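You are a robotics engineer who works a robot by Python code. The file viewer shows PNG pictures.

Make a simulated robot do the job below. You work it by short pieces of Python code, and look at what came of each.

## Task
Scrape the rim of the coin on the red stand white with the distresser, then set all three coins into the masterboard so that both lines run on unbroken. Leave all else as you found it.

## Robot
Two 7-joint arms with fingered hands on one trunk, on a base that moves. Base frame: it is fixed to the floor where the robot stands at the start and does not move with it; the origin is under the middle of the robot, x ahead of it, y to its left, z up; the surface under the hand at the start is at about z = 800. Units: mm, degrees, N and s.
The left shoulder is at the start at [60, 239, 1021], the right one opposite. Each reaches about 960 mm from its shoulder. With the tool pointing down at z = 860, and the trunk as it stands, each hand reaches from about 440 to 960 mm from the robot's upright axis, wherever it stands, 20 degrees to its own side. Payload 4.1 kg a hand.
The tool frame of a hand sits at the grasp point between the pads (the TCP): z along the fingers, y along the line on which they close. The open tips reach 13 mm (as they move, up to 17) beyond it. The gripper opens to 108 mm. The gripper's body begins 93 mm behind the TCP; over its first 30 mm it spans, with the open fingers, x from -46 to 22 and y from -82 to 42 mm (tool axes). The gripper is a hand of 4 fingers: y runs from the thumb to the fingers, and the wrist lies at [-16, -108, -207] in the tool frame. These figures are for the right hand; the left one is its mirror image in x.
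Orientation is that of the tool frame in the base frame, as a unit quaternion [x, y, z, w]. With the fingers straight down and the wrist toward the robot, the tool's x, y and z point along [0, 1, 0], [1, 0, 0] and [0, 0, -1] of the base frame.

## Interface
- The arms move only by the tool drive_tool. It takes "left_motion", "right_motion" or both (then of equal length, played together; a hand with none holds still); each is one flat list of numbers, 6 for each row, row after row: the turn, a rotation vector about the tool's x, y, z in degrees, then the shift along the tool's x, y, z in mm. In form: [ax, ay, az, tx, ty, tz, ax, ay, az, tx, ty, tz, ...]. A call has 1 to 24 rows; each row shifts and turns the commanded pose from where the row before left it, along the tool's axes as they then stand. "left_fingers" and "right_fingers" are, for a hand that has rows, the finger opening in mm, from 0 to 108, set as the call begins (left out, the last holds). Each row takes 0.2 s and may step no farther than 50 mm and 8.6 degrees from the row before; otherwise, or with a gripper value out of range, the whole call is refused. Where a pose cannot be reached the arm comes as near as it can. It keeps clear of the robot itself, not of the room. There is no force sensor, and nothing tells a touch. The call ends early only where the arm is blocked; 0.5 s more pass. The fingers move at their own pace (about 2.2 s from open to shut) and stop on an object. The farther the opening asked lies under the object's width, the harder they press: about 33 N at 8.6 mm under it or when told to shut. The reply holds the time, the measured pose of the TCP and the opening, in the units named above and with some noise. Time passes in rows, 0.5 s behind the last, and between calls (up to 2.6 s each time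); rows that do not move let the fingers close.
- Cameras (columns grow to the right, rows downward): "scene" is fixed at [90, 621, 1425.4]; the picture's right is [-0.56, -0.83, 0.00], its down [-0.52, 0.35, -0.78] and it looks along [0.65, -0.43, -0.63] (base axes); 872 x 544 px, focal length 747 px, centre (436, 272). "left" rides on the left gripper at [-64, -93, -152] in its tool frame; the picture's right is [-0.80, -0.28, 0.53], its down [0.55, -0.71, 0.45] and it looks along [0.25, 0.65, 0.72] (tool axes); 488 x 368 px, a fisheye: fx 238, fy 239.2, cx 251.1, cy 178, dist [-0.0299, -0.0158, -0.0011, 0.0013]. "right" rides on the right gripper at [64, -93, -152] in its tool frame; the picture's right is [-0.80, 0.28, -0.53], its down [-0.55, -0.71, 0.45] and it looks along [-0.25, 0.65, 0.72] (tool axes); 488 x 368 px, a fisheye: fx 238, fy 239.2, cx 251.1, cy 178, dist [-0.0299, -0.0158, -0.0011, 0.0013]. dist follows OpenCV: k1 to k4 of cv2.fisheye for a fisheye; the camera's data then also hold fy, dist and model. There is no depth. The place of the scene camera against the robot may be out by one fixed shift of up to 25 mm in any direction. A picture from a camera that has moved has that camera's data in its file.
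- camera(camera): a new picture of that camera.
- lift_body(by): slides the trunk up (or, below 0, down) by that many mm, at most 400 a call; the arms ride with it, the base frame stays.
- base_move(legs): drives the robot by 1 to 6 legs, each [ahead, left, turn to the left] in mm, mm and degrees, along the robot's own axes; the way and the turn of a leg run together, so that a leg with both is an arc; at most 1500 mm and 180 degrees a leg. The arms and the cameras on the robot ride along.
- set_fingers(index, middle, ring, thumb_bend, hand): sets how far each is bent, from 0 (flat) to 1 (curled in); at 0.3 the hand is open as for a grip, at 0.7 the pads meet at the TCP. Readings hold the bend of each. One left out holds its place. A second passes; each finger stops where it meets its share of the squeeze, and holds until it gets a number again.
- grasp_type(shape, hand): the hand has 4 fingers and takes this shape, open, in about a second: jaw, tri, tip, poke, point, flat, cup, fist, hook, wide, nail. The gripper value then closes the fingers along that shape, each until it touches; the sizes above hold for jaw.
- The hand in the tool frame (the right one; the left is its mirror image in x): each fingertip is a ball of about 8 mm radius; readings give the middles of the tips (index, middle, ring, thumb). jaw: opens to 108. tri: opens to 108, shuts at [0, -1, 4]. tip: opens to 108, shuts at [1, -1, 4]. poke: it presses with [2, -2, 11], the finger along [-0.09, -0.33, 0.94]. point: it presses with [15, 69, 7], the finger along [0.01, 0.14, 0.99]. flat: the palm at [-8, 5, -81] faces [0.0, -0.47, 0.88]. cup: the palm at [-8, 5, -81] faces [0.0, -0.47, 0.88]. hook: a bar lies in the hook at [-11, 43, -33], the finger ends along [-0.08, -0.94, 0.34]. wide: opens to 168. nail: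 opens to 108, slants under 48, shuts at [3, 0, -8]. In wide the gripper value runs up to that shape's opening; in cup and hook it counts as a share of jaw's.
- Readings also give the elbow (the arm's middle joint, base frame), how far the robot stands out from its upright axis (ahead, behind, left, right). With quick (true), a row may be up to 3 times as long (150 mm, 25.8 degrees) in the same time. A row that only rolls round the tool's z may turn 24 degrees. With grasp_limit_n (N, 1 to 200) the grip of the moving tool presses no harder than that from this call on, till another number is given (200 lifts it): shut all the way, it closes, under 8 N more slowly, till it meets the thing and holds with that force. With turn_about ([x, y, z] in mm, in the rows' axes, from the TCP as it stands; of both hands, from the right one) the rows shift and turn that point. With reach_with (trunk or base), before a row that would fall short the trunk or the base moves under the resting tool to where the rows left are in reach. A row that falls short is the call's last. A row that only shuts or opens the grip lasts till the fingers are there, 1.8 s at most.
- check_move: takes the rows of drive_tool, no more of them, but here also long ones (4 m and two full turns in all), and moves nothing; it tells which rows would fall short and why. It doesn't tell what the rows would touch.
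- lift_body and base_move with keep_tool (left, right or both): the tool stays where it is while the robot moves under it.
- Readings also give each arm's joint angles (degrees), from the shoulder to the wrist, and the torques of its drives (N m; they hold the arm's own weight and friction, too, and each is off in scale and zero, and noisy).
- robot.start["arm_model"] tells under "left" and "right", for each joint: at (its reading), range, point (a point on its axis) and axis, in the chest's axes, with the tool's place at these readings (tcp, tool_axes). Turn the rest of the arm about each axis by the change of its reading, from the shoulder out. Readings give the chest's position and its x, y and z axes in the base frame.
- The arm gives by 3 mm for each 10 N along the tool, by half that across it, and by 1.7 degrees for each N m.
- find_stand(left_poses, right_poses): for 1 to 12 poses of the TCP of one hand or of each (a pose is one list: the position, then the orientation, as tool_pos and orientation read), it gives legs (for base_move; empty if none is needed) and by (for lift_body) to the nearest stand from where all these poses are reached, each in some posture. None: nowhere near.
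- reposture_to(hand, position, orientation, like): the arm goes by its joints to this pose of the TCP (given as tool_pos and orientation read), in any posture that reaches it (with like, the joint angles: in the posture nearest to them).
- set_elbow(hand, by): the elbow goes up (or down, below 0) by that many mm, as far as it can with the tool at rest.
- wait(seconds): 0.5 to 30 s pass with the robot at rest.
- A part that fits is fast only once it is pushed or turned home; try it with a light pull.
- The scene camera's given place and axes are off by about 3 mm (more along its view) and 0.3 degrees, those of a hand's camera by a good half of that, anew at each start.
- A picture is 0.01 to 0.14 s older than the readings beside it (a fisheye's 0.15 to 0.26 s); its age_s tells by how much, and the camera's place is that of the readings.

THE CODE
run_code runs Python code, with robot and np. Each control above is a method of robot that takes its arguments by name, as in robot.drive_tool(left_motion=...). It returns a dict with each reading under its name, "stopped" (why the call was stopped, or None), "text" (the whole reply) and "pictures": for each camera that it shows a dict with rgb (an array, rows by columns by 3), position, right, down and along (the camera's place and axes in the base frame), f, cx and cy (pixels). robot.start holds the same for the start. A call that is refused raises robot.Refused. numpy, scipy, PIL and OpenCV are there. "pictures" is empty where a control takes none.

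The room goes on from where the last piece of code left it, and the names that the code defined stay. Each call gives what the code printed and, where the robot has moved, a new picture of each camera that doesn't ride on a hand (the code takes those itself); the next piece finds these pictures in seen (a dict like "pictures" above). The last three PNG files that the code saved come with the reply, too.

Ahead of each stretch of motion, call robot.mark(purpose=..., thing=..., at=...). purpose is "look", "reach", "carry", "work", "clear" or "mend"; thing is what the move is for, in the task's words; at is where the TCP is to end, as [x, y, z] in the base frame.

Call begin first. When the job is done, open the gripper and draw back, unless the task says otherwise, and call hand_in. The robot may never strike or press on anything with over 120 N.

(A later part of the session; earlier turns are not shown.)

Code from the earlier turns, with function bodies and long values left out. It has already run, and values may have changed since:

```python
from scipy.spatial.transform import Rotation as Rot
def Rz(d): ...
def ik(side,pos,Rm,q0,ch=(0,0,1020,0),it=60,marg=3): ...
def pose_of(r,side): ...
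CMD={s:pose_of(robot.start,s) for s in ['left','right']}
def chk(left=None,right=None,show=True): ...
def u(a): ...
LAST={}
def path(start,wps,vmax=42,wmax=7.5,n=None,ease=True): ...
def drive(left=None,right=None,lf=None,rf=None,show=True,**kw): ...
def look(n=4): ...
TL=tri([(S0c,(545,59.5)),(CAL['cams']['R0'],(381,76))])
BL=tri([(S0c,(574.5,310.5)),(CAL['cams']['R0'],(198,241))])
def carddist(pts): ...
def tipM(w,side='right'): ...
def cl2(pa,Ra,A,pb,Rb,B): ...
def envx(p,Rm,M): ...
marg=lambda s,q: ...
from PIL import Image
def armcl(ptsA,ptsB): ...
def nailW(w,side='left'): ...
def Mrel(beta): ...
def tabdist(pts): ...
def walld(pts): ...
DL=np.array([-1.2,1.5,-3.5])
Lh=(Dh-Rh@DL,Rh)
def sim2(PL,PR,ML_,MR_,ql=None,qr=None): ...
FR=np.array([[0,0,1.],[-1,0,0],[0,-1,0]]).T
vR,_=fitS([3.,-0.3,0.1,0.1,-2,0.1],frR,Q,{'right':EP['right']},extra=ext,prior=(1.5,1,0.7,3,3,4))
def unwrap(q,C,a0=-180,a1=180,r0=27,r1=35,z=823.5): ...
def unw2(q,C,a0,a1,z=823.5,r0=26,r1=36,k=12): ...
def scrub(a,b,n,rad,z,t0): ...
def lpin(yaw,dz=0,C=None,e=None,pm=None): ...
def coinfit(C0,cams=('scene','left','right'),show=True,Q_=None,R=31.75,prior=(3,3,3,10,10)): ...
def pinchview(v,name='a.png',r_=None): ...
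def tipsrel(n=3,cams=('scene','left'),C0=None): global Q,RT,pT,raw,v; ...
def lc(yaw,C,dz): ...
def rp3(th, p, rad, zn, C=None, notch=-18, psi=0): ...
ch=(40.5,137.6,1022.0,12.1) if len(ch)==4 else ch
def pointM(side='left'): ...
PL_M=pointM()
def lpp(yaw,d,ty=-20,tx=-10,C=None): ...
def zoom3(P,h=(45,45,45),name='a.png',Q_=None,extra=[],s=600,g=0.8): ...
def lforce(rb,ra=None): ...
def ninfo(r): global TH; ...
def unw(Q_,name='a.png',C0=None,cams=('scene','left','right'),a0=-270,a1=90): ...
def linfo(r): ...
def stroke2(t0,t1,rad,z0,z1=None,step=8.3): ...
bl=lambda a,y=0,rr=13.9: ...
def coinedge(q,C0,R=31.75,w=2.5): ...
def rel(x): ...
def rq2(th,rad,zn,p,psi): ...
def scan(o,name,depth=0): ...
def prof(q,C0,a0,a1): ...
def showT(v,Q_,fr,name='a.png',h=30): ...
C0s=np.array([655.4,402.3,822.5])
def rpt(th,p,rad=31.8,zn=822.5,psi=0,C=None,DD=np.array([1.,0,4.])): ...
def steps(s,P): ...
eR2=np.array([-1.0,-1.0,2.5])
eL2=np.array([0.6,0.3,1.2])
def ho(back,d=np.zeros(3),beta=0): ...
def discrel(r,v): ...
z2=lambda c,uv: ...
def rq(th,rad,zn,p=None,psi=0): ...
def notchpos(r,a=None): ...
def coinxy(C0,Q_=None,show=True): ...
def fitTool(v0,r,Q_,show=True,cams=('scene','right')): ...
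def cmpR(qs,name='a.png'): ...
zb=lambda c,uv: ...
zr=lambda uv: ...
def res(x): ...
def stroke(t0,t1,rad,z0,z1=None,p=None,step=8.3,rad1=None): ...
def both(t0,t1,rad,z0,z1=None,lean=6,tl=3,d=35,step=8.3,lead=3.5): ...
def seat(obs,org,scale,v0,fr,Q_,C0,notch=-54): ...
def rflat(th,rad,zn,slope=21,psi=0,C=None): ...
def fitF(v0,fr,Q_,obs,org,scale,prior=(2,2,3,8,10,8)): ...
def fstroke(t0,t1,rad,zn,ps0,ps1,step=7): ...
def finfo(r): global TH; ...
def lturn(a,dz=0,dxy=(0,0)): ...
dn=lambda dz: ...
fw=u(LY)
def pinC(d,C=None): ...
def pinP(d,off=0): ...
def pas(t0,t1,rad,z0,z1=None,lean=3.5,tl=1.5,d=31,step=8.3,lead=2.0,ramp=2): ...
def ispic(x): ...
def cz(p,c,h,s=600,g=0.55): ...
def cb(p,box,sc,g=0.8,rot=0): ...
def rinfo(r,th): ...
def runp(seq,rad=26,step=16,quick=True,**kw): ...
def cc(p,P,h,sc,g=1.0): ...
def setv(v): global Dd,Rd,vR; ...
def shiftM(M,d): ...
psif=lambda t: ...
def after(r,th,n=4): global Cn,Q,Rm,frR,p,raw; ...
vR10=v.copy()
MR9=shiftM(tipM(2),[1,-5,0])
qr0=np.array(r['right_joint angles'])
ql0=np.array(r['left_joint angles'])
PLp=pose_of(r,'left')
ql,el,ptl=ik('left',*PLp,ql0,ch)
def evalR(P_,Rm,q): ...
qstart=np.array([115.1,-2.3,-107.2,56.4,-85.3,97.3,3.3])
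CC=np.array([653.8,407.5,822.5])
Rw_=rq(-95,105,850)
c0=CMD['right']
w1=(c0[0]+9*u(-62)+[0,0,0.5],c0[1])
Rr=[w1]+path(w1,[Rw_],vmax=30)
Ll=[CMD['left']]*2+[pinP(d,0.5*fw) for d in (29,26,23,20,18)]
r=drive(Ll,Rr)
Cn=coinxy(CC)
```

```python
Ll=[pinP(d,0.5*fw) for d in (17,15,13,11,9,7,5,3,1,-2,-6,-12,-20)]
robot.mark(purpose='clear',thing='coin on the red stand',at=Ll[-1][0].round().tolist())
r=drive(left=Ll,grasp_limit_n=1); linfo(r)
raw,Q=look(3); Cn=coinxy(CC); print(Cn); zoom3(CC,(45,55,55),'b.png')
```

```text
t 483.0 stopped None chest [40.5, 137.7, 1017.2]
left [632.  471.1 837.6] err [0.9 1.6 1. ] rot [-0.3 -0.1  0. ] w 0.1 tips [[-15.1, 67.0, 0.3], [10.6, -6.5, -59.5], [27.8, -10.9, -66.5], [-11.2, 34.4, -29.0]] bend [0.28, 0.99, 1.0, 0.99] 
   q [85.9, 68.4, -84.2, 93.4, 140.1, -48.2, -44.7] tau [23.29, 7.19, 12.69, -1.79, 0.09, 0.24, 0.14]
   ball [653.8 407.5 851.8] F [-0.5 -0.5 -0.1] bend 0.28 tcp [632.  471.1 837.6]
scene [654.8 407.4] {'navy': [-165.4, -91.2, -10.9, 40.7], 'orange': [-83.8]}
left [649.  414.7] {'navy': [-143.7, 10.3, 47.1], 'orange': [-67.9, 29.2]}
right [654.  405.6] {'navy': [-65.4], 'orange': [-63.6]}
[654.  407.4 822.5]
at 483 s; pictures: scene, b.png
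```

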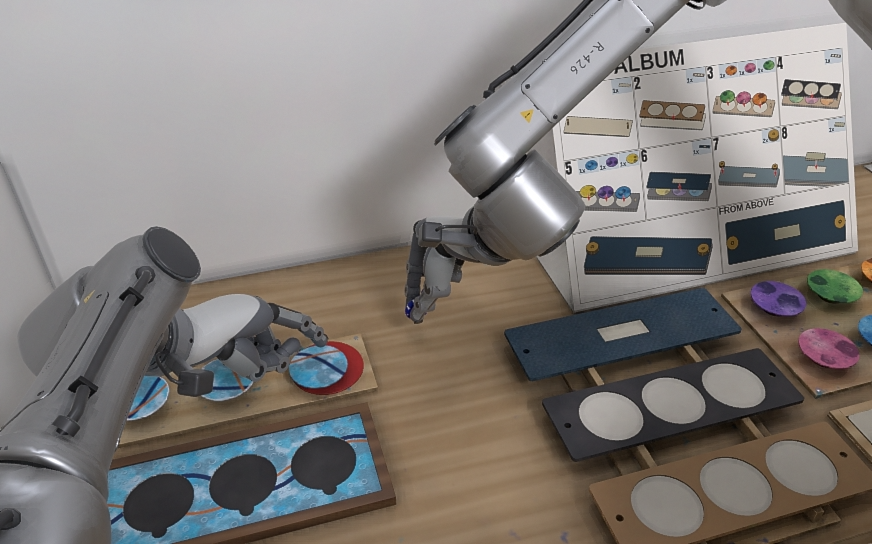

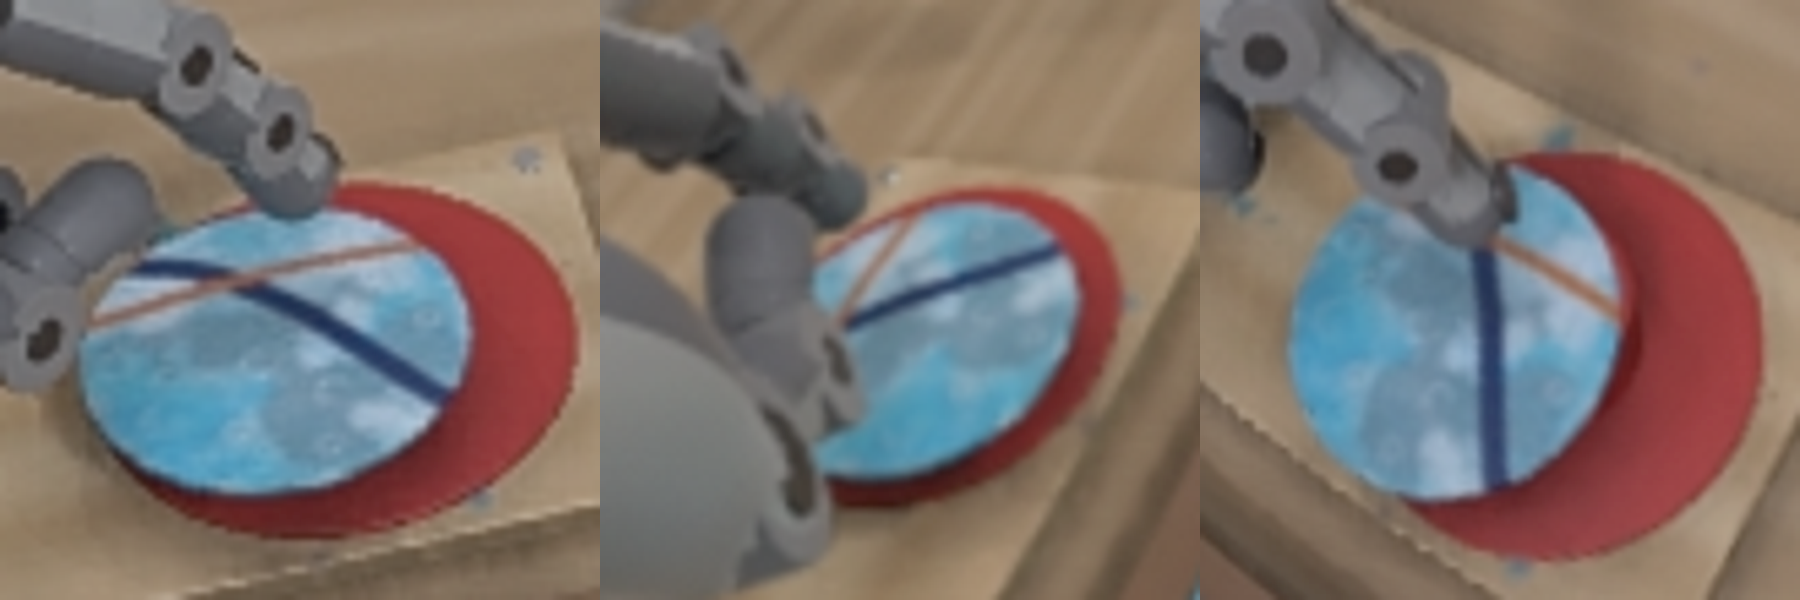

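```python
Cn=coinxy(np.array([647,416,822.5])); Cn=coinxy(Cn,show=False); print(Cn,np.linalg.norm(Cn[:2]-C0s[:2]))
v=coinfit(Cn+[0,0,1],cams=('scene','left','right'))
ql0=np.array(r['left_joint angles'])
for yaw in (-20,-30,-40,-56,-80,-110,-140,-156,-165,-175):
    P_,Rm=lc(yaw,Cn if yaw>-60 else C0s,0); ql0,e,pt=ik('left',P_,Rm,ql0,ch); M_=tipM(70,'left')
    print(yaw,round(e),marg('left',ql0),ql0.round(),envx(P_,Rm,M_),'tab',tabdist(pt),'wall',walld(pt),cl2(P_,Rm,M_,*CMD['right'],MR9))
```

```text
scene [647.8 415.8] {'navy': [-144.5, 16.7], 'orange': [-70.3, 42.5]}
left [649.  414.7] {'navy': [-143.7, 10.3, 47.1], 'orange': [-67.9, 29.2]}
right [647.8 417.3] {'navy': [-145.3, -2.0], 'orange': [-71.1]}
[647.8 415.8 822.5] 15.520334206067503
coin top centre [646.8 416.4 825.3] tilt [-0.1 -0.9] n [107, 78, 98] med 0.35
-20 22 3 [ 128.   43. -144.  107.  161.    1.  -17.] (np.float64(-5.5), 'coinR', 'index') tab 212 wall 233 (np.float64(33.3), 'cam', 'cam')
-30 1 3 [ 128.   43. -144.  108.  161.    0.  -24.] (np.float64(-6.4), 'coinR', 'index') tab 215 wall 238 (np.float64(52.2), 'cam', 'cam')
-40 0 10 [ 124.   49. -137.  106.  154.   -7.  -30.] (np.float64(-6.9), 'coinR', 'index') tab 216 wall 223 (np.float64(71.0), 'cam', 'cam')
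-56 0 19 [ 113.   56. -121.  101.  145.  -24.  -41.] (np.float64(-6.8), 'coinR', 'index') tab 216 wall 183 (np.float64(65.8), 'index', 'thumb')
-80 0 20 [  99.   55. -100.   89.  144.  -49.  -62.] (np.float64(-4.3), 'coinR', 'thumb') tab 216 wall 163 (np.float64(42.7), 'index', 'thumb')
-110 0 20 [ 94.  46. -90.  73. 144. -76. -87.] (np.float64(-3.4), 'coinR', 'thumb') tab 216 wall 177 (np.float64(42.1), 'index', 'thumb')
-140 0 16 [  93.   37.  -86.   60.  139.  -99. -111.] (np.float64(-1.1), 'coinR', 'thumb') tab 216 wall 203 (np.float64(52.2), 'curl', 'thumb')
-156 0 8 [  93.   32.  -86.   56.  134. -107. -124.] (np.float64(0.4), 'coinR', 'thumb') tab 216 wall 226 (np.float64(52.6), 'curl', 'thumb')
-165 0 4 [  93.   30.  -86.   55.  131. -111. -131.] (np.float64(1.3), 'coinR', 'thumb') tab 216 wall 242 (np.float64(54.3), 'curl', 'thumb')
-175 0 3 [  96.   28.  -91.   55.  131. -112. -141.] (np.float64(2.2), 'coinR', 'thumb') tab 216 wall 260 (np.float64(57.8), 'curl', 'thumb')
at 483 s; pictures: none, as the robot has not moved
```

```python
CC=np.array([647.8,416.0,822.5]); YW=-38
Cg=CC+1.0*u(YW)
robot.mark(purpose='reach',thing='coin on the red stand',at=lc(YW,Cg,-0.4)[0].round().tolist())
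Ll=path(CMD['left'],[lc(YW,Cg,36)],vmax=30); print(steps('left',Ll))
r=drive(left=Ll,show=False)
r=robot.grasp_type(shape='tip',hand='left'); LAST['r']=r
Ll=[lc(YW,Cg,dz) for dz in (33,28,22,16,11,7,5)]
r=drive(left=Ll,lf=76,grasp_limit_n=4)
tipsrel(3,('scene','left','right')); pinchview(v)
```

```text
(np.float64(5.9), np.float64(15.2))
t 488.1 stopped None chest [40.5, 137.3, 1017.1]
left [647.3 415.5 833.4] err [-0.2  2.2  2.3] rot [ 0.1 -0.1 -0.1] w 78.0 tips [[-0.4, 46.5, 3.3], [10.0, -4.5, -50.9], [26.7, -7.7, -59.6], [5.3, -46.1, 3.2]] bend [0.41, 0.93, 0.95, 0.4] 
   q [110.9, 62.1, -120.8, 114.2, 86.1, -17.8, 26.9] tau [21.58, 4.57, 10.17, -3.47, -0.76, 0.57, 0.11]
coin top centre [648.1 415.6 823.3] tilt [-0.2 -0.6] n [37, 78, 106] med 0.2
coin in left frame [ 1.1 -1.2 10.2] TCP cam [648.1 414.1 832.5] read [647.3 415.5 833.4]
index above mid-plane: cam 7.5 read 8.4 radial 48.2
thumb above mid-plane: cam 6.4 read 7.3 radial 45.6
at 488 s; pictures: scene, a.png
```

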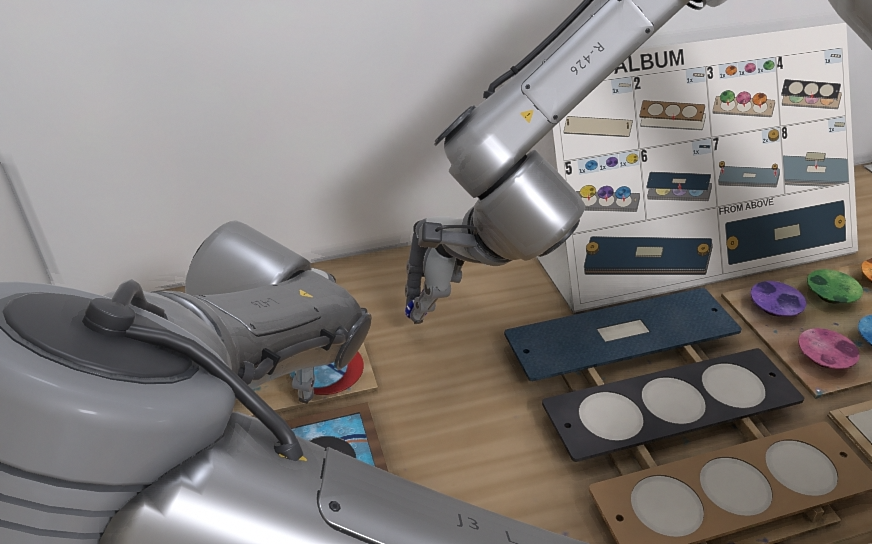

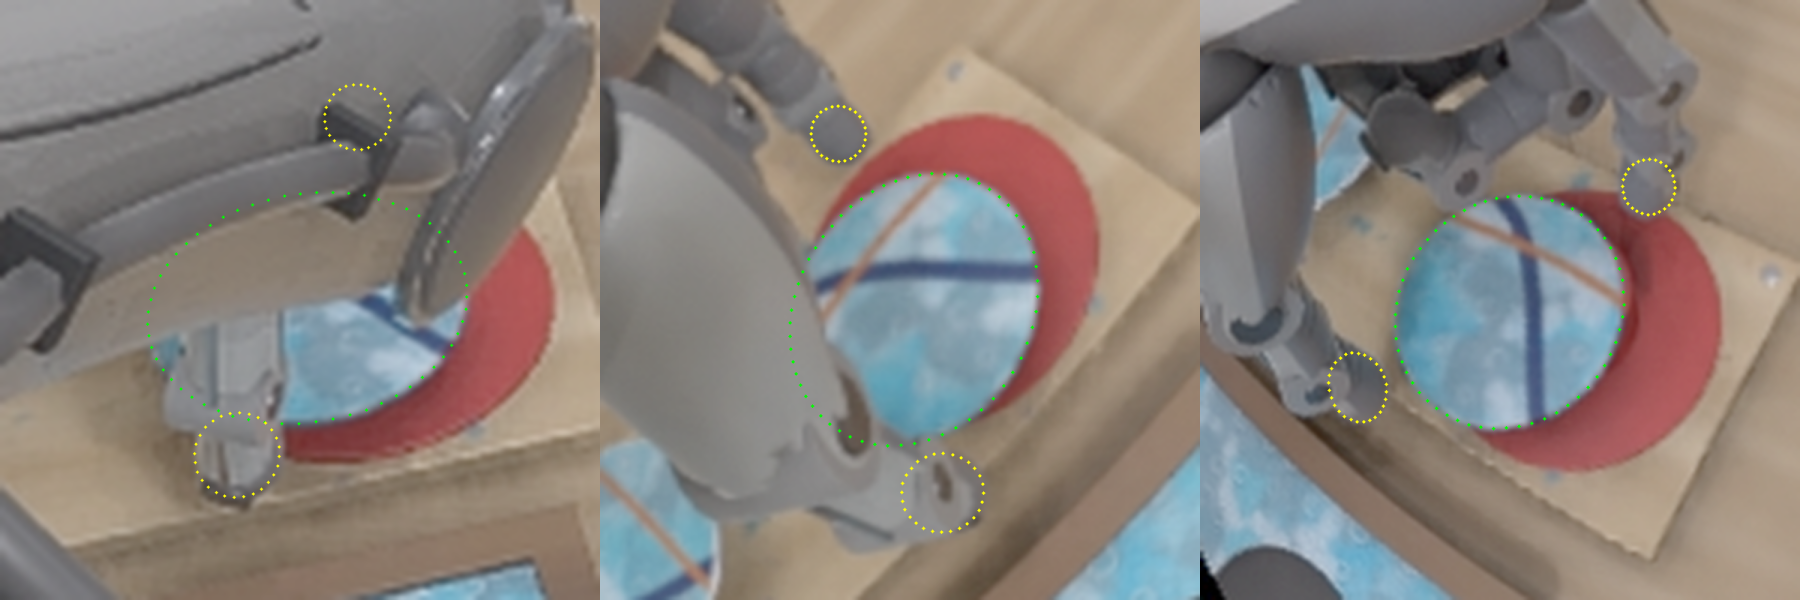

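```python
Cg=np.array([648.0,415.8,822.5])+0.8*u(YW)
T_=[lc(YW-a,Cg+(np.r_[C0s[:2],822.5]-Cg)*min(1,a/60),2) for a in np.arange(7.5,121,7.5)]
_=chk(left=T_)
r=drive(left=[lc(YW,Cg,dz) for dz in (2,-0.5,-1.8)],lf=72)
tipsrel(3,('left','right'),C0=Cg+[0,0,1]); pinchview(v)
```

```text
every row is in reach
left fingertips at the last pose, as now bent (base frame): [[611.0, 386.0, 826.0], [663.0, 396.0, 880.0], [673.0, 382.0, 889.0], [699.0, 416.0, 825.0]]
t 489.2 stopped None chest [40.6, 137.3, 1017.1]
left [648.4 414.7 824.5] err [0.8 1.5 0.2] rot [ 0.   0.  -0.1] w 73.9 tips [[0.2, 44.0, 4.8], [10.0, -4.5, -50.9], [26.7, -7.7, -59.6], [4.6, -43.5, 3.1]] bend [0.43, 0.93, 0.95, 0.42] 
   q [109.8, 61.8, -120.8, 114.0, 83.8, -17.3, 28.5] tau [22.41, 4.45, 10.44, -3.11, -0.71, 0.59, 0.16]
coin top centre [648.3 415.6 822.5] tilt [-2.4 -0.4] n [72, 103] med 0.22
coin in left frame [ 1.1 -0.9  3.3] TCP cam [648.2 414.1 824.8] read [648.4 414.7 824.5]
index above mid-plane: cam -2.0 read -2.2 radial 44.9
thumb above mid-plane: cam 0.6 read 0.4 radial 42.8
at 489 s; pictures: scene, a.png
```

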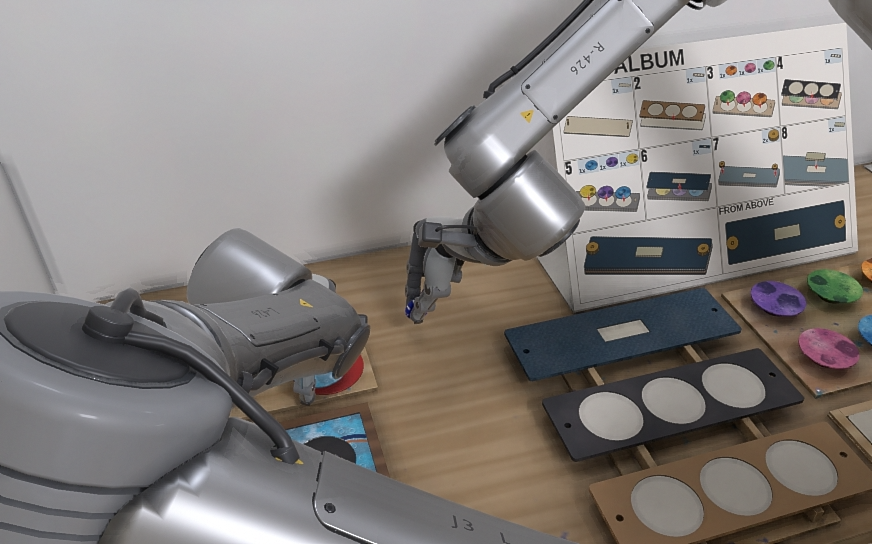

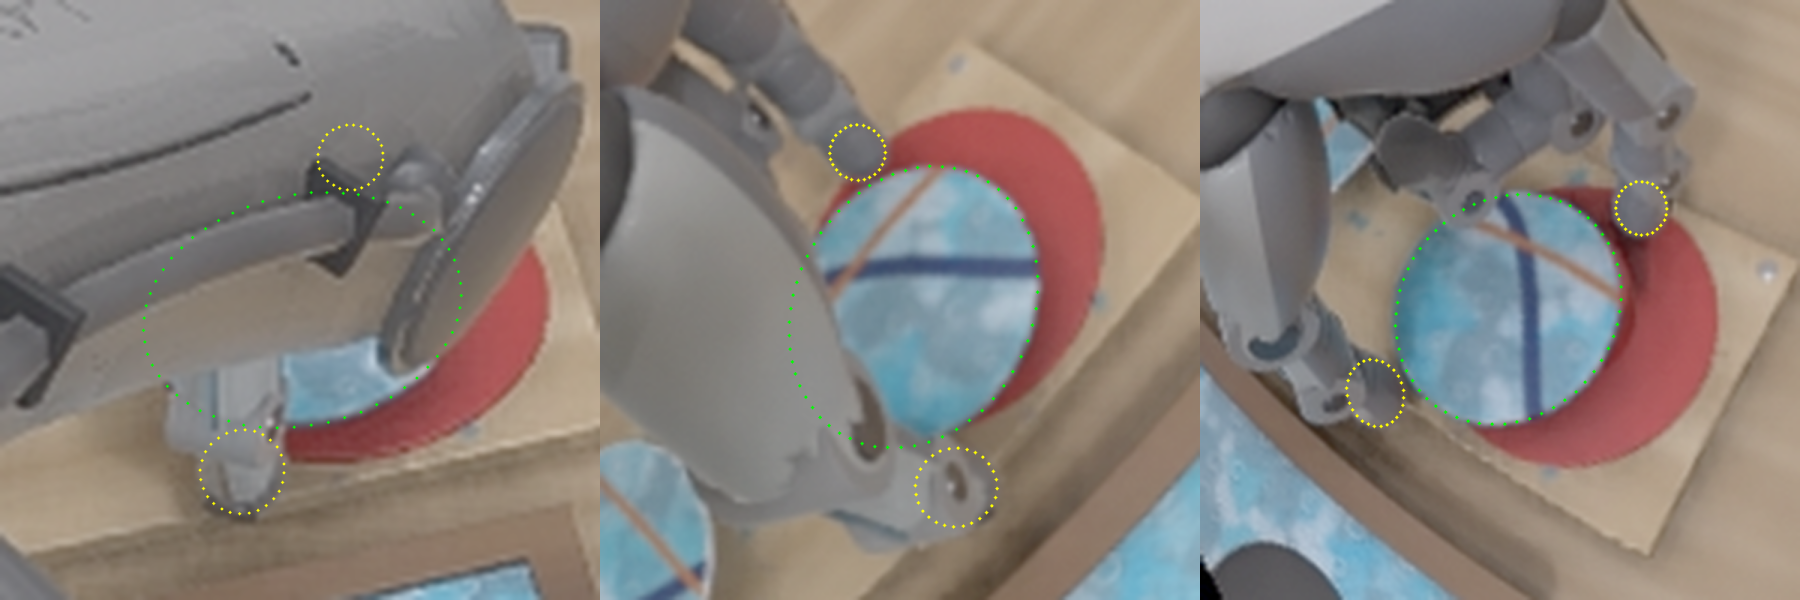

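```python
r=drive(left=[lc(YW,Cg,-0.3)]*2,show=False); print(r['left_tool_pos'])
r=drive(left=[CMD['left']]*8,lf=55,grasp_limit_n=4)
tipsrel(3,('left','right'),C0=Cg+[0,0,1]); pinchview(v)
```

```text
[649.6, 414.1, 827.0]
t 492.8 stopped None chest [40.5, 137.3, 1017.1]
left [649.5 414.1 827. ] err [1.9 0.9 1.2] rot [ 0.1 -0.1 -0.1] w 63.0 tips [[-0.7, 36.0, 3.1], [9.7, -3.2, -59.1], [27.3, -6.1, -68.1], [4.6, -39.2, 3.3]] bend [0.48, 0.98, 1.0, 0.44] 
   q [110.0, 61.8, -120.8, 114.0, 84.2, -17.4, 28.3] tau [21.88, 3.96, 10.44, -3.36, -0.62, 0.64, 0.11]
coin top centre [649.6 414.7 822.1] tilt [-2.5 -1. ] n [69, 107] med 0.28
coin in left frame [1.2 0.5 5.5] TCP cam [648.4 414.  826.6] read [649.5 414.1 827. ]
index above mid-plane: cam 1.7 read 2.1 radial 35.7
thumb above mid-plane: cam 3.0 read 3.4 radial 39.9
at 493 s; pictures: scene, a.png
```

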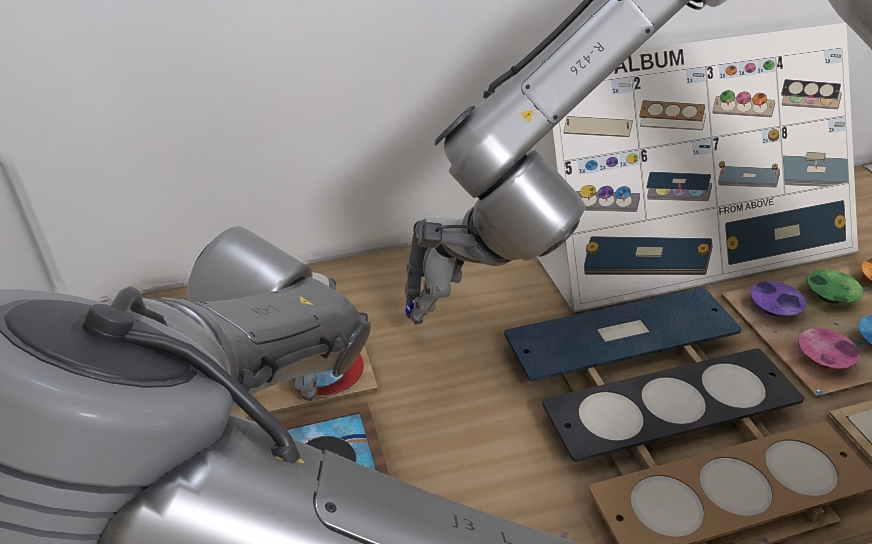

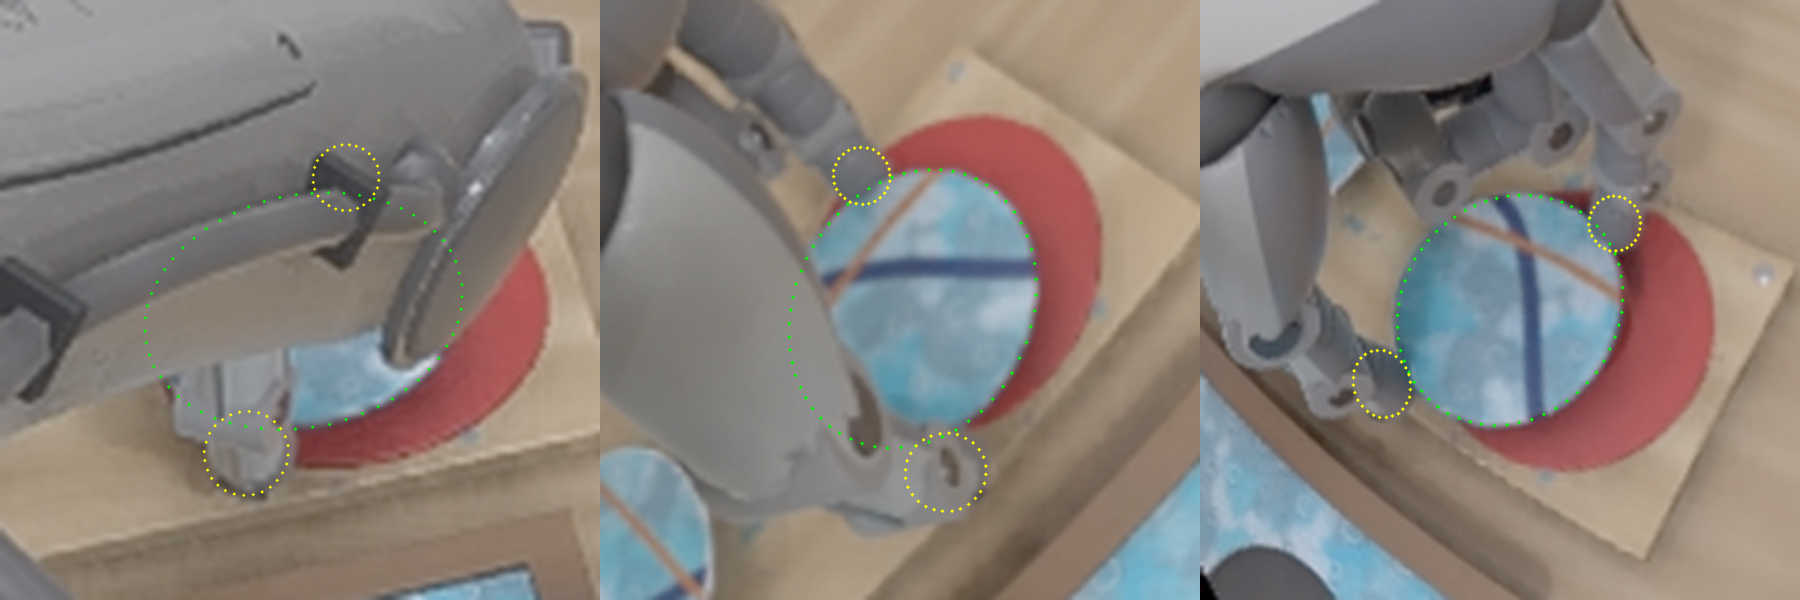

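```python
pL,RL=CMD['left']; cL=np.array([1.5,-1.0,4.0]); Cc0=pL+RL@cL; print(Cc0)
Ct=np.array([C0s[0]-1.0,C0s[1]-0.8,Cc0[2]])
def lt(a,f,dz): Rm=Rz(a)@RL; return (Cc0+(Ct-Cc0)*f+[0,0,dz]-Rm@cL,Rm)
angs=np.cumsum([2,5]+[7.6]*14+[4.6,2]); 
Ll=[lt(0,0,1.5),lt(0,0.1,2.8)]+[lt(-a,min(1,0.1+a/35),3) for a in angs]
print(angs[-1],steps('left',Ll)); robot.mark(purpose='work',thing='coin on the red stand, turned to bring fresh rim to the distresser',at=Ll[-1][0].round().tolist())
r=drive(left=Ll)
tipsrel(3,('scene','left','right'),C0=np.r_[C0s[:2],826]); pinchview(v)
```

```text
[647.8 414.9 821.8]
119.99999999999996 (np.float64(7.6), np.float64(3.1))
t 497.5 stopped None chest [41.4, 136.3, 1020.0]
left [652.6 402.3 828.8] err [-0.4 -0.3 -0. ] rot [-0.  -0.3 -0.2] w 61.5 tips [[-0.7, 37.6, 5.3], [9.7, -3.2, -59.1], [27.3, -6.1, -68.1], [3.9, -38.4, 2.9]] bend [0.48, 0.98, 1.0, 0.47] 
   q [90.2, 32.9, -76.3, 58.9, 127.5, -111.3, -120.5] tau [28.04, 8.78, 9.59, -1.62, 0.05, -0.55, 0.13]
coin top centre [654.  401.2 826.8] tilt [ 0.6 -0.7] n [65, 27] med 0.15
coin in left frame [1.  0.2 4.2] TCP cam [653.9 402.2 830. ] read [652.6 402.3 828.8]
index above mid-plane: cam 0.1 read -1.1 radial 37.5
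thumb above mid-plane: cam 0.1 read -1.2 radial 38.7
at 497 s; pictures: scene, a.png
```

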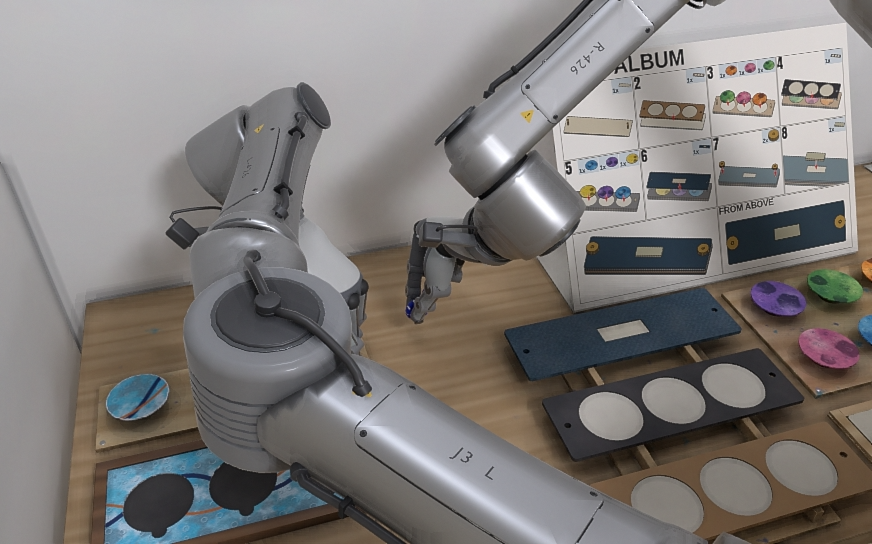

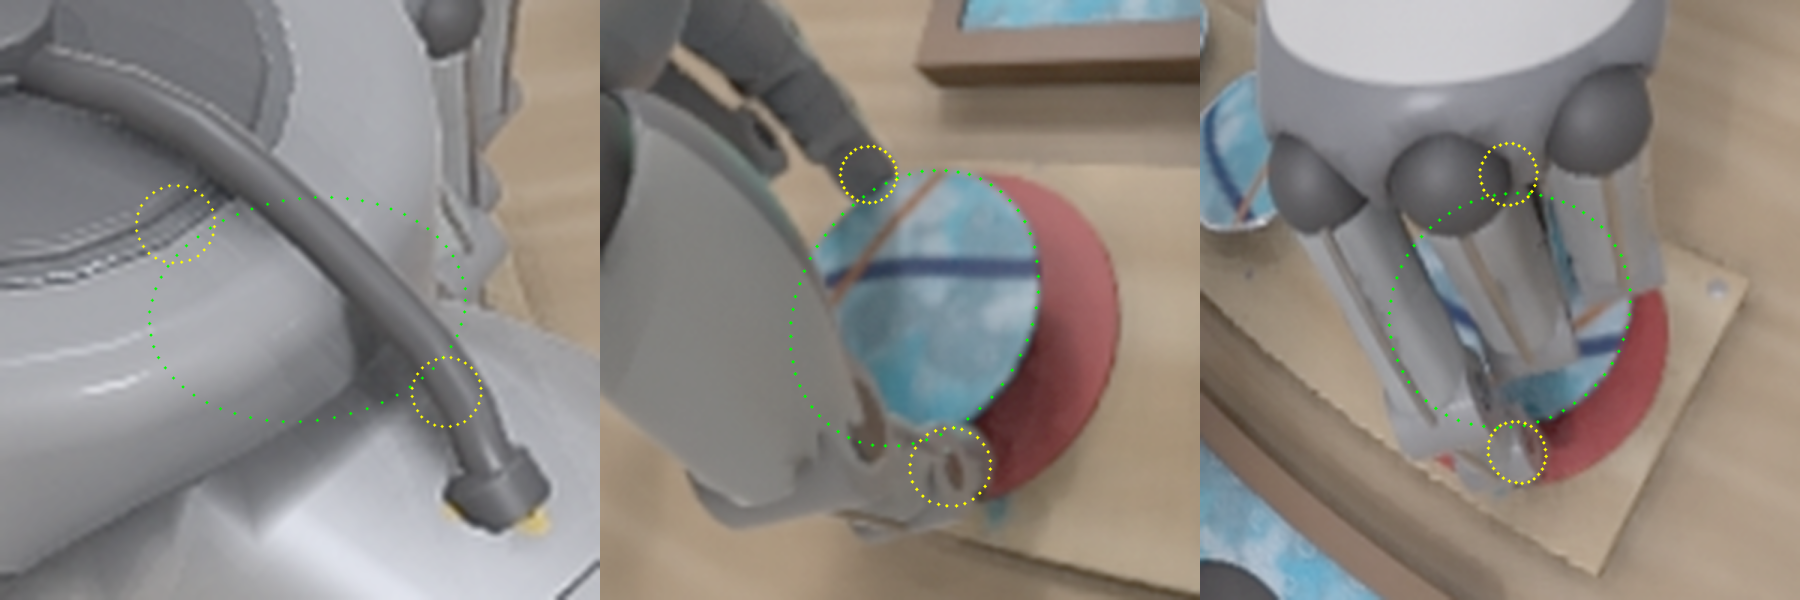

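```python
pL,RL=CMD['left']
robot.mark(purpose='carry',thing='coin on the red stand',at=(pL+[0,0,-3.4]).round().tolist())
r=drive(left=[(pL+[0.5,0.4,-1.8],RL),(pL+[0.8,0.6,-3.4],RL)],show=False); print(r['left_tool_pos'])
pL,RL=CMD['left']
r=drive(left=[(pL,RL)]*4,lf=78,show=False); print(r['left_gripper_width'])
tipsrel(2,('left','right'),C0=np.r_[C0s[:2],823.5]); pinchview(v)
print(eL2,eR2,Lh[1].round(3))
```

```text
[654.9, 403.3, 826.5]
77.6
coin top centre [654.7 401.6 822.9] tilt [1.  0.3] n [64, 26] med 0.19
coin in left frame [1.  0.3 4.2] TCP cam [654.6 402.8 826.2] read [655.  403.3 826.4]
index above mid-plane: cam 0.7 read 1.0 radial 45.7
thumb above mid-plane: cam -0.1 read 0.1 radial 47.8
[0.6 0.3 1.2] [-1.  -1.   2.5] [[ 0.2  1.   0.2]
 [ 0.7  0.  -0.7]
 [-0.7  0.3 -0.7]]
at 500 s; pictures: scene, a.png
```

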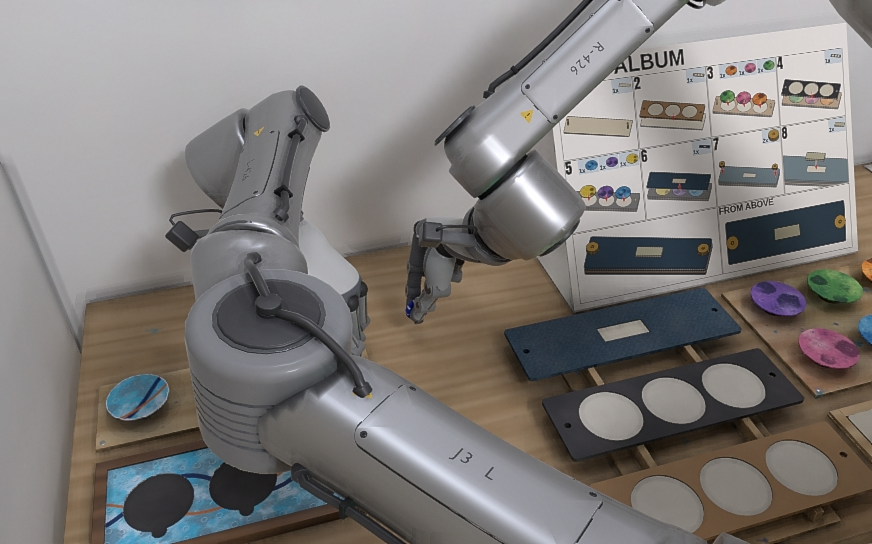

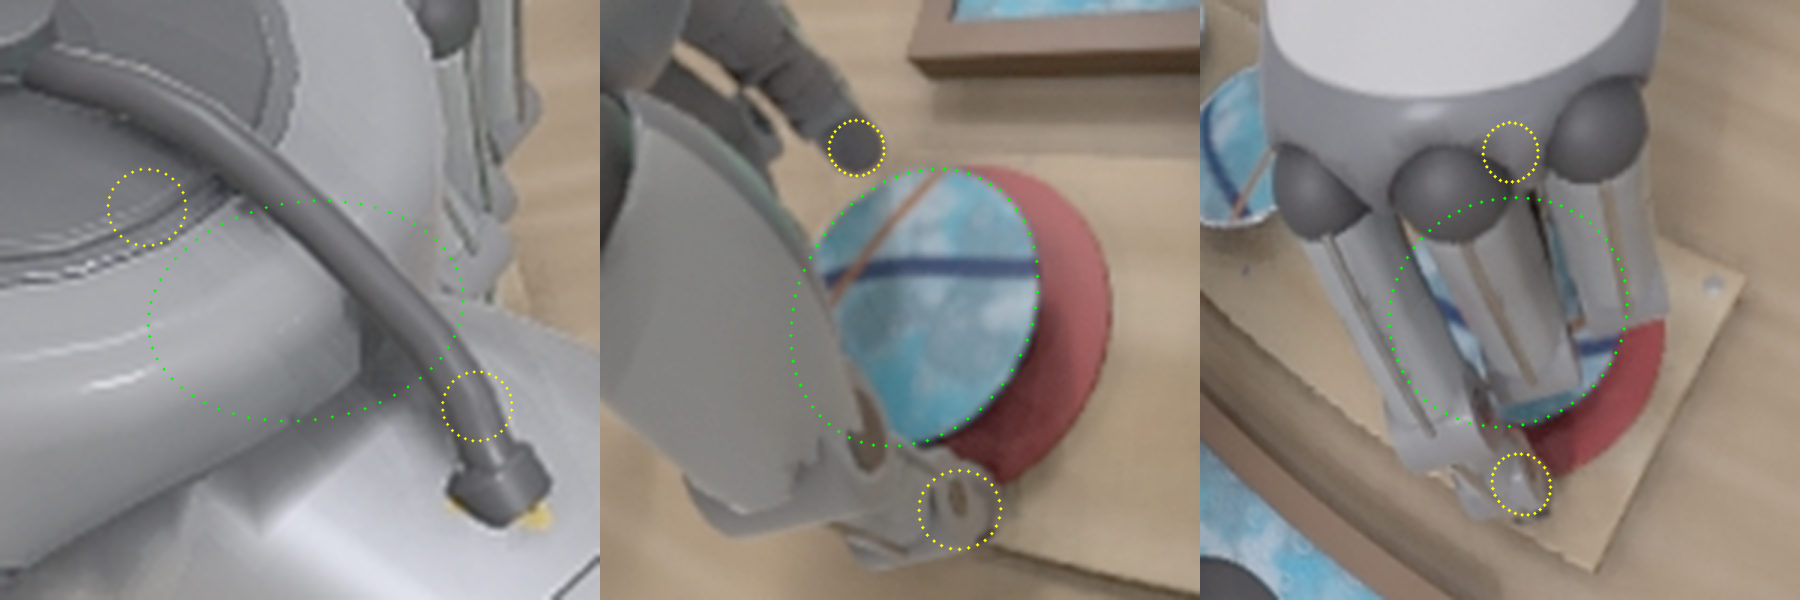

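```python
CC=np.array([654.7,401.8,822.5])
DRt=FR@vR[:3]-np.array([1.5,0,-0.7]); print(DRt)
Rv=Rot.from_rotvec(np.radians(vR[3:6])).as_matrix()
nrm=FR@Rv[:,2]   # disc normal in right tool frame
def align(a,b):
    c=np.cross(a,b); return Rot.from_rotvec(c/np.linalg.norm(c)*np.arcsin(np.linalg.norm(c))).as_matrix()
A_=align(nrm,FR[:,2]); print(np.degrees(Rot.from_matrix(A_).as_rotvec()))
def ho2(back,d=np.zeros(3),D_=None,A=None):
    D_=DRt if D_ is None else D_; A=A_ if A is None else A
    Rl=Lh[1]; Rr=Rl@Mrel(0)@A; return Lh[0]+eL2+Rl@(DL+d+[-back,0,0])-Rr@D_-eR2,Rr
pL,RL=CMD['left']
up=(pL+[0,0,32],RL); mid_=lc(-80,np.array([625,395,822.5]),62)
Ll=[(pL+[0,0,8],RL),(pL+[0,0,22],RL)]+path((pL+[0,0,22],RL),[lc(-150,CC,42),mid_,Lh],wmax=8.0)
Rr=path(CMD['right'],[ho2(55)],n=len(Ll)-4); Rr=[CMD['right']]*4+Rr
print(len(Ll),steps('left',Ll),steps('right',Rr))
_=sim2(Ll[::2]+[Ll[-1]],Rr[::2]+[Rr[-1]],tipM(78,'left'),MR9)
_=chk(left=Ll[:24],right=Rr[:24])
```

```text
[-3.2 -4.3  1.6]
[-4.5  0.  11.3]
25 (np.float64(7.7), np.float64(14.0)) (np.float64(4.2), np.float64(4.9))
Traceback (most recent call last):
  File "code345", line 16, in <module>
    _=sim2(Ll[::2]+[Ll[-1]],Rr[::2]+[Rr[-1]],tipM(78,'left'),MR9)
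  File "code158", line 11, in sim2
    print(i,'e',round(el),round(er),'m',marg('left',ql),marg('right',qr),'hh',c[0],c[1],c[2],'env',eL_[0],eL_[1],eR_[0],eR_[1],'card',carddist(ptr),'tab',tabdist(ptl),'wall',walld(ptl),'arms',round(armcl(ptl,ptr)))
                                                                                                                                      ~~~~~~~~^^^^^
  File "code56", line 5, in carddist
    e2=up/np.linalg.norm(up); d=P_-BL[0]; a=np.clip(d@e2,0,np.linalg.norm(up)); b=np.clip(d@nW,-400,0)
          ~~~~~~~~~~~~~~^^^^
ValueError: setting an array element with a sequence. The requested array has an inhomogeneous shape after 2 dimensions. The detected shape was (2, 3) + inhomogeneous part.
at 500 s; pictures: none, as the robot has not moved
```

```python
import linecache
up=TL[0]-BL[0]
print(evalR(*Rw_,qr0)[1])
_=sim2(Ll[::2]+[Ll[-1]],Rr[::2]+[Rr[-1]],tipM(78,'left'),MR9)
_=chk(left=Ll[:24],right=Rr[:24])
for b in (45,30,15,0): print(b,cl2(Lh[0]+eL2,Lh[1],nailW(46),ho2(b)[0]+eR2,ho2(b)[1],MR9),cl2(Lh[0]+eL2,Lh[1],nailW(26),ho2(b)[0]+eR2,ho2(b)[1],MR9))
```

```text
e 0 m 23 hh 98.6 index thumb env 38.7 table card 228 wall 483 arms 401
0 e 0 0 m 3 24 hh 53.5 curl thumb env 6.9 coinR 38.7 table card 228 tab 223 wall 230 arms 248
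1 e 0 0 m 3 24 hh 59.7 curl thumb env 23.2 coinR 38.7 table card 228 tab 245 wall 226 arms 253
2 e 0 0 m 9 24 hh 59.9 index thumb env 38.7 coinR 39.9 table card 229 tab 262 wall 207 arms 274
3 e 0 0 m 20 25 hh 43.8 index thumb env 45.1 coinR 42.5 album card 234 tab 270 wall 187 arms 288
4 e 0 0 m 25 26 hh 30.4 index thumb env 49.6 coinR 45.6 album card 238 tab 274 wall 169 arms 292
5 e 0 0 m 26 27 hh 21.4 index thumb env 52.8 coinR 49.3 album card 241 tab 277 wall 151 arms 285
6 e 0 0 m 30 29 hh 20.2 index thumb env 55.7 coinR 53.6 album card 242 tab 278 wall 142 arms 268
7 e 0 0 m 27 30 hh 25.7 index thumb env 53.5 coinR 58.3 album card 242 tab 261 wall 132 arms 279
8 e 0 0 m 26 31 hh 29.6 index thumb env 51.8 frame 63.4 album card 242 tab 241 wall 124 arms 289
9 e 0 0 m 25 31 hh 33.6 index thumb env 47.9 frame 69.0 album card 242 tab 219 wall 122 arms 297
10 e 0 0 m 24 32 hh 38.8 index thumb env 46.4 frame 75.0 album card 241 tab 198 wall 130 arms 303
11 e 0 0 m 15 33 hh 44.9 index thumb env 54.6 frame 81.3 album card 241 tab 178 wall 147 arms 306
12 e 0 0 m 8 33 hh 48.7 index thumb env 55.8 table 84.3 album card 241 tab 183 wall 153 arms 307
13 e 0 0 m 8 33 hh 48.7 index thumb env 55.8 table 84.3 album card 241 tab 183 wall 153 arms 307
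every row is in reach
left fingertips at the last pose, as now bent (base frame): [[641.0, 344.0, 894.0], [585.0, 392.0, 911.0], [584.0, 410.0, 905.0], [553.0, 353.0, 864.0]]
right fingertips at the last pose, as now bent (base frame): [[591.0, 305.0, 915.0], [567.0, 267.0, 964.0], [546.0, 265.0, 969.0], [588.0, 317.0, 925.0]]
45 (np.float64(31.7), 'index', 'thumb') (np.float64(28.1), 'index', 'thumb')
30 (np.float64(19.1), 'index', 'thumb') (np.float64(13.9), 'index', 'thumb')
15 (np.float64(9.3), 'index', 'thumb') (np.float64(1.4), 'index', 'thumb')
0 (np.float64(3.5), 'curl', 'thumb') (np.float64(-3.4), 'index', 'thumb')
at 500 s; pictures: scene
```

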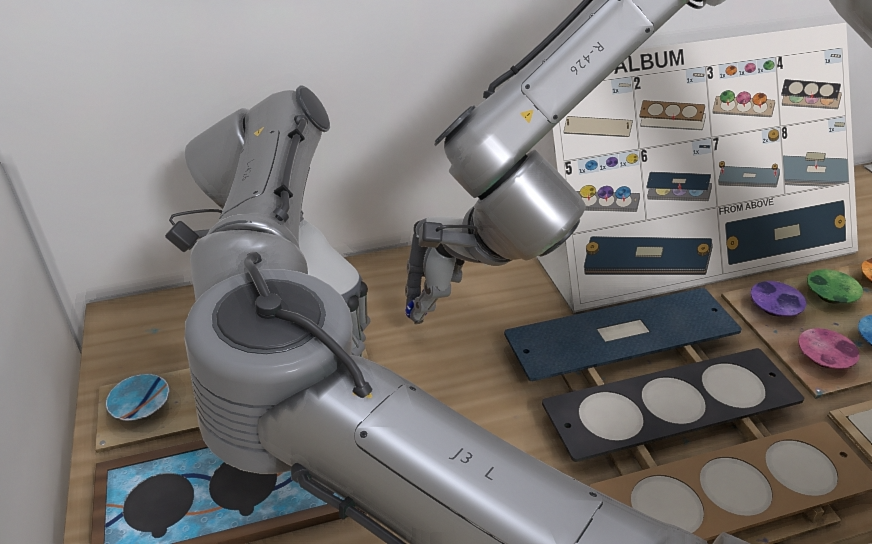

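```python
def ho2(back,d=np.zeros(3),beta=0,D_=None,A=None):
    D_=DRt if D_ is None else D_; A=A_ if A is None else A
    Rl=Lh[1]; Rr=Rl@Mrel(beta)@A; return Lh[0]+eL2+Rl@(DL+d+[-back,0,0])-Rr@D_-eR2,Rr
MRh=shiftM(tipM(0),[1,-5,0])
for beta in (-30,-20,-10,0,10,20,30):
    P_,Rm=ho2(0,beta=beta); q,e,pt=ik('right',P_,Rm,np.array(LAST['r']['right_joint angles']),ch)
    tf=(P_+eR2+np.array(LAST['r']['right_fingertips'])[[0,3]]@Rm.T-Lh[0]-eL2)@Lh[1]
    ringL=(P_+eR2+Rm@(DRt+FR@Rv@[-24.7,0,0])-Lh[0]-eL2)@Lh[1]
    print(beta,round(e),marg('right',q),carddist(pt),cl2(Lh[0]+eL2,Lh[1],nailW(46),P_+eR2,Rm,MRh),cl2(Lh[0]+eL2,Lh[1],nailW(26),P_+eR2,Rm,MRh),tf.round(1).tolist(),ringL.round())
```

```text
-30 0 33 172 (np.float64(-2.2), 'curl', 'thumb') (np.float64(-3.3), 'index', 'thumb') [[1.8, 5.5, 5.0], [2.8, 5.1, -11.2]] [-25.   6.  -4.]
-20 0 33 187 (np.float64(-0.1), 'curl', 'thumb') (np.float64(-3.2), 'index', 'thumb') [[1.1, 6.0, 5.0], [2.1, 5.7, -11.2]] [-26.   2.  -4.]
-10 0 34 205 (np.float64(1.8), 'curl', 'thumb') (np.float64(-2.7), 'index', 'thumb') [[0.3, 6.3, 5.0], [1.3, 6.2, -11.2]] [-26.  -2.  -4.]
0 0 33 225 (np.float64(3.7), 'curl', 'thumb') (np.float64(-3.5), 'index', 'thumb') [[-0.6, 6.5, 5.0], [0.5, 6.6, -11.2]] [-25.  -7.  -3.]
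10 0 33 247 (np.float64(5.3), 'curl', 'thumb') (np.float64(-3.9), 'index', 'thumb') [[-1.5, 6.5, 5.0], [-0.4, 6.8, -11.2]] [-23. -11.  -4.]
20 0 33 269 (np.float64(5.9), 'index', 'thumb') (np.float64(-4.0), 'index', 'thumb') [[-2.4, 6.4, 5.0], [-1.4, 6.9, -11.2]] [-20. -14.  -4.]
30 0 35 288 (np.float64(6.2), 'index', 'thumb') (np.float64(-3.8), 'index', 'thumb') [[-3.2, 6.1, 5.0], [-2.3, 6.7, -11.2]] [-17. -17.  -4.]
at 500 s; pictures: none, as the robot has not moved
```

```python
def pu(back,y,beta=5,z=3.5,x=4.0):
    Rl=Lh[1]; Rr=Rl@Mrel(beta)@A_; return Lh[0]+eL2+Rl@np.array([x-back,y,z])-Rr@DRt-eR2,Rr
for w in (44,52):
  for b,y in ((45,0),(25,0),(10,0),(0,0),(0,-5),(0,-10)):
    P_,Rm=pu(b,y); print(w,b,y,cl2(Lh[0]+eL2,Lh[1],tipM(w,'left'),P_+eR2,Rm,MRh))
Rr=[CMD['right']]*4+path(CMD['right'],[pu(45,0)],n=len(Ll)-4)
_=sim2(Ll[3::3]+[Ll[-1]],Rr[3::3]+[Rr[-1]],tipM(50,'left'),MR9)
```

```text
44 45 0 (np.float64(29.4), 'index', 'thumb')
44 25 0 (np.float64(14.0), 'index', 'thumb')
44 10 0 (np.float64(7.6), 'index', 'thumb')
44 0 0 (np.float64(3.5), 'curl', 'thumb')
44 0 -5 (np.float64(3.0), 'curl', 'thumb')
44 0 -10 (np.float64(3.7), 'curl', 'thumb')
52 45 0 (np.float64(31.5), 'index', 'thumb')
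52 25 0 (np.float64(17.1), 'index', 'thumb')
52 10 0 (np.float64(11.4), 'index', 'thumb')
52 0 0 (np.float64(3.5), 'curl', 'thumb')
52 0 -5 (np.float64(3.0), 'curl', 'thumb')
52 0 -10 (np.float64(3.7), 'curl', 'thumb')
0 e 0 0 m 5 24 hh 63.9 curl thumb env 33.2 coinR 38.7 table card 228 tab 258 wall 217 arms 263
1 e 0 0 m 20 25 hh 53.7 index thumb env 44.9 coinR 40.7 album card 234 tab 270 wall 186 arms 289
2 e 0 0 m 26 27 hh 36.6 index thumb env 51.1 coinR 42.8 album card 239 tab 276 wall 158 arms 292
3 e 0 0 m 31 28 hh 27.5 index thumb env 53.8 coinR 46.1 album card 242 tab 278 wall 140 arms 270
4 e 0 0 m 28 30 hh 29.1 index thumb env 51.9 coinR 50.4 album card 243 tab 251 wall 125 arms 284
5 e 0 0 m 28 31 hh 27.5 index thumb env 52.8 frame 55.8 album card 243 tab 219 wall 120 arms 291
6 e 0 0 m 21 32 hh 26.3 index thumb env 54.8 frame 62.6 album card 244 tab 188 wall 140 arms 291
7 e 0 0 m 10 33 hh 28.6 index thumb env 61.0 table 68.2 album card 244 tab 183 wall 157 arms 289
8 e 0 0 m 10 33 hh 28.6 index thumb env 61.0 table 68.2 album card 244 tab 183 wall 157 arms 289
at 500 s; pictures: none, as the robot has not moved
```

```python
robot.mark(purpose='mend',thing='distresser, which crept back in the pinch',at=Lh[0].round().tolist())
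r=drive(left=Ll[:4],grasp_limit_n=200,show=False)
Rr=path(CMD['right'],[pu(50,0),pu(30,0)],n=len(Ll)-4)
r=drive(left=Ll[4:],right=Rr,lf=48)
raw,Q=look(4); p,Rm=pose_of(r,'right'); frR=(p,Rm@FR)
print(discrel(r,vR)); showT(vR,Q,frR,'a.png',h=34)
Image.fromarray(np.hstack([Q['left']['rgb'],Q['right']['rgb']])).resize((1854,699),Image.BICUBIC).save('h.png')
```

```text
t 507.2 stopped None chest [40.1, 136.6, 1017.3]
left [595.2 347.  883.1] err [0.7 0.6 1.7] rot [-0.1 -0.2 -0.1] w 46.4 tips [[0.3, 31.3, 4.5], [10.5, -3.7, -50.7], [26.2, -7.6, -60.0], [2.9, -32.4, 2.8]] bend [0.52, 0.93, 0.95, 0.53] 
   q [116.0, 67.5, -124.9, 128.9, 155.9, 23.4, 1.3] tau [18.72, 2.54, 9.89, -2.09, -0.65, 0.73, 0.08]
right [593.1 321.9 894.1] err [-1.3  0.   0.2] rot [0.2 0.2 0.2] w 1.5 tips [[3.4, 3.0, 2.8], [-8.5, -1.8, -62.6], [-27.8, -4.4, -70.2], [0.3, -12.9, 2.6]] bend [0.71, 1.0, 1.0, 0.66] 
   q [125.5, 34.2, -115.5, 95.4, -62.6, 52.1, 4.0] tau [28.17, 6.82, 4.04, -4.47, 0.68, -0.03, -0.14]
[-24.5   0.3   5.1]
at 507 s; pictures: scene, a.png, h.png
```

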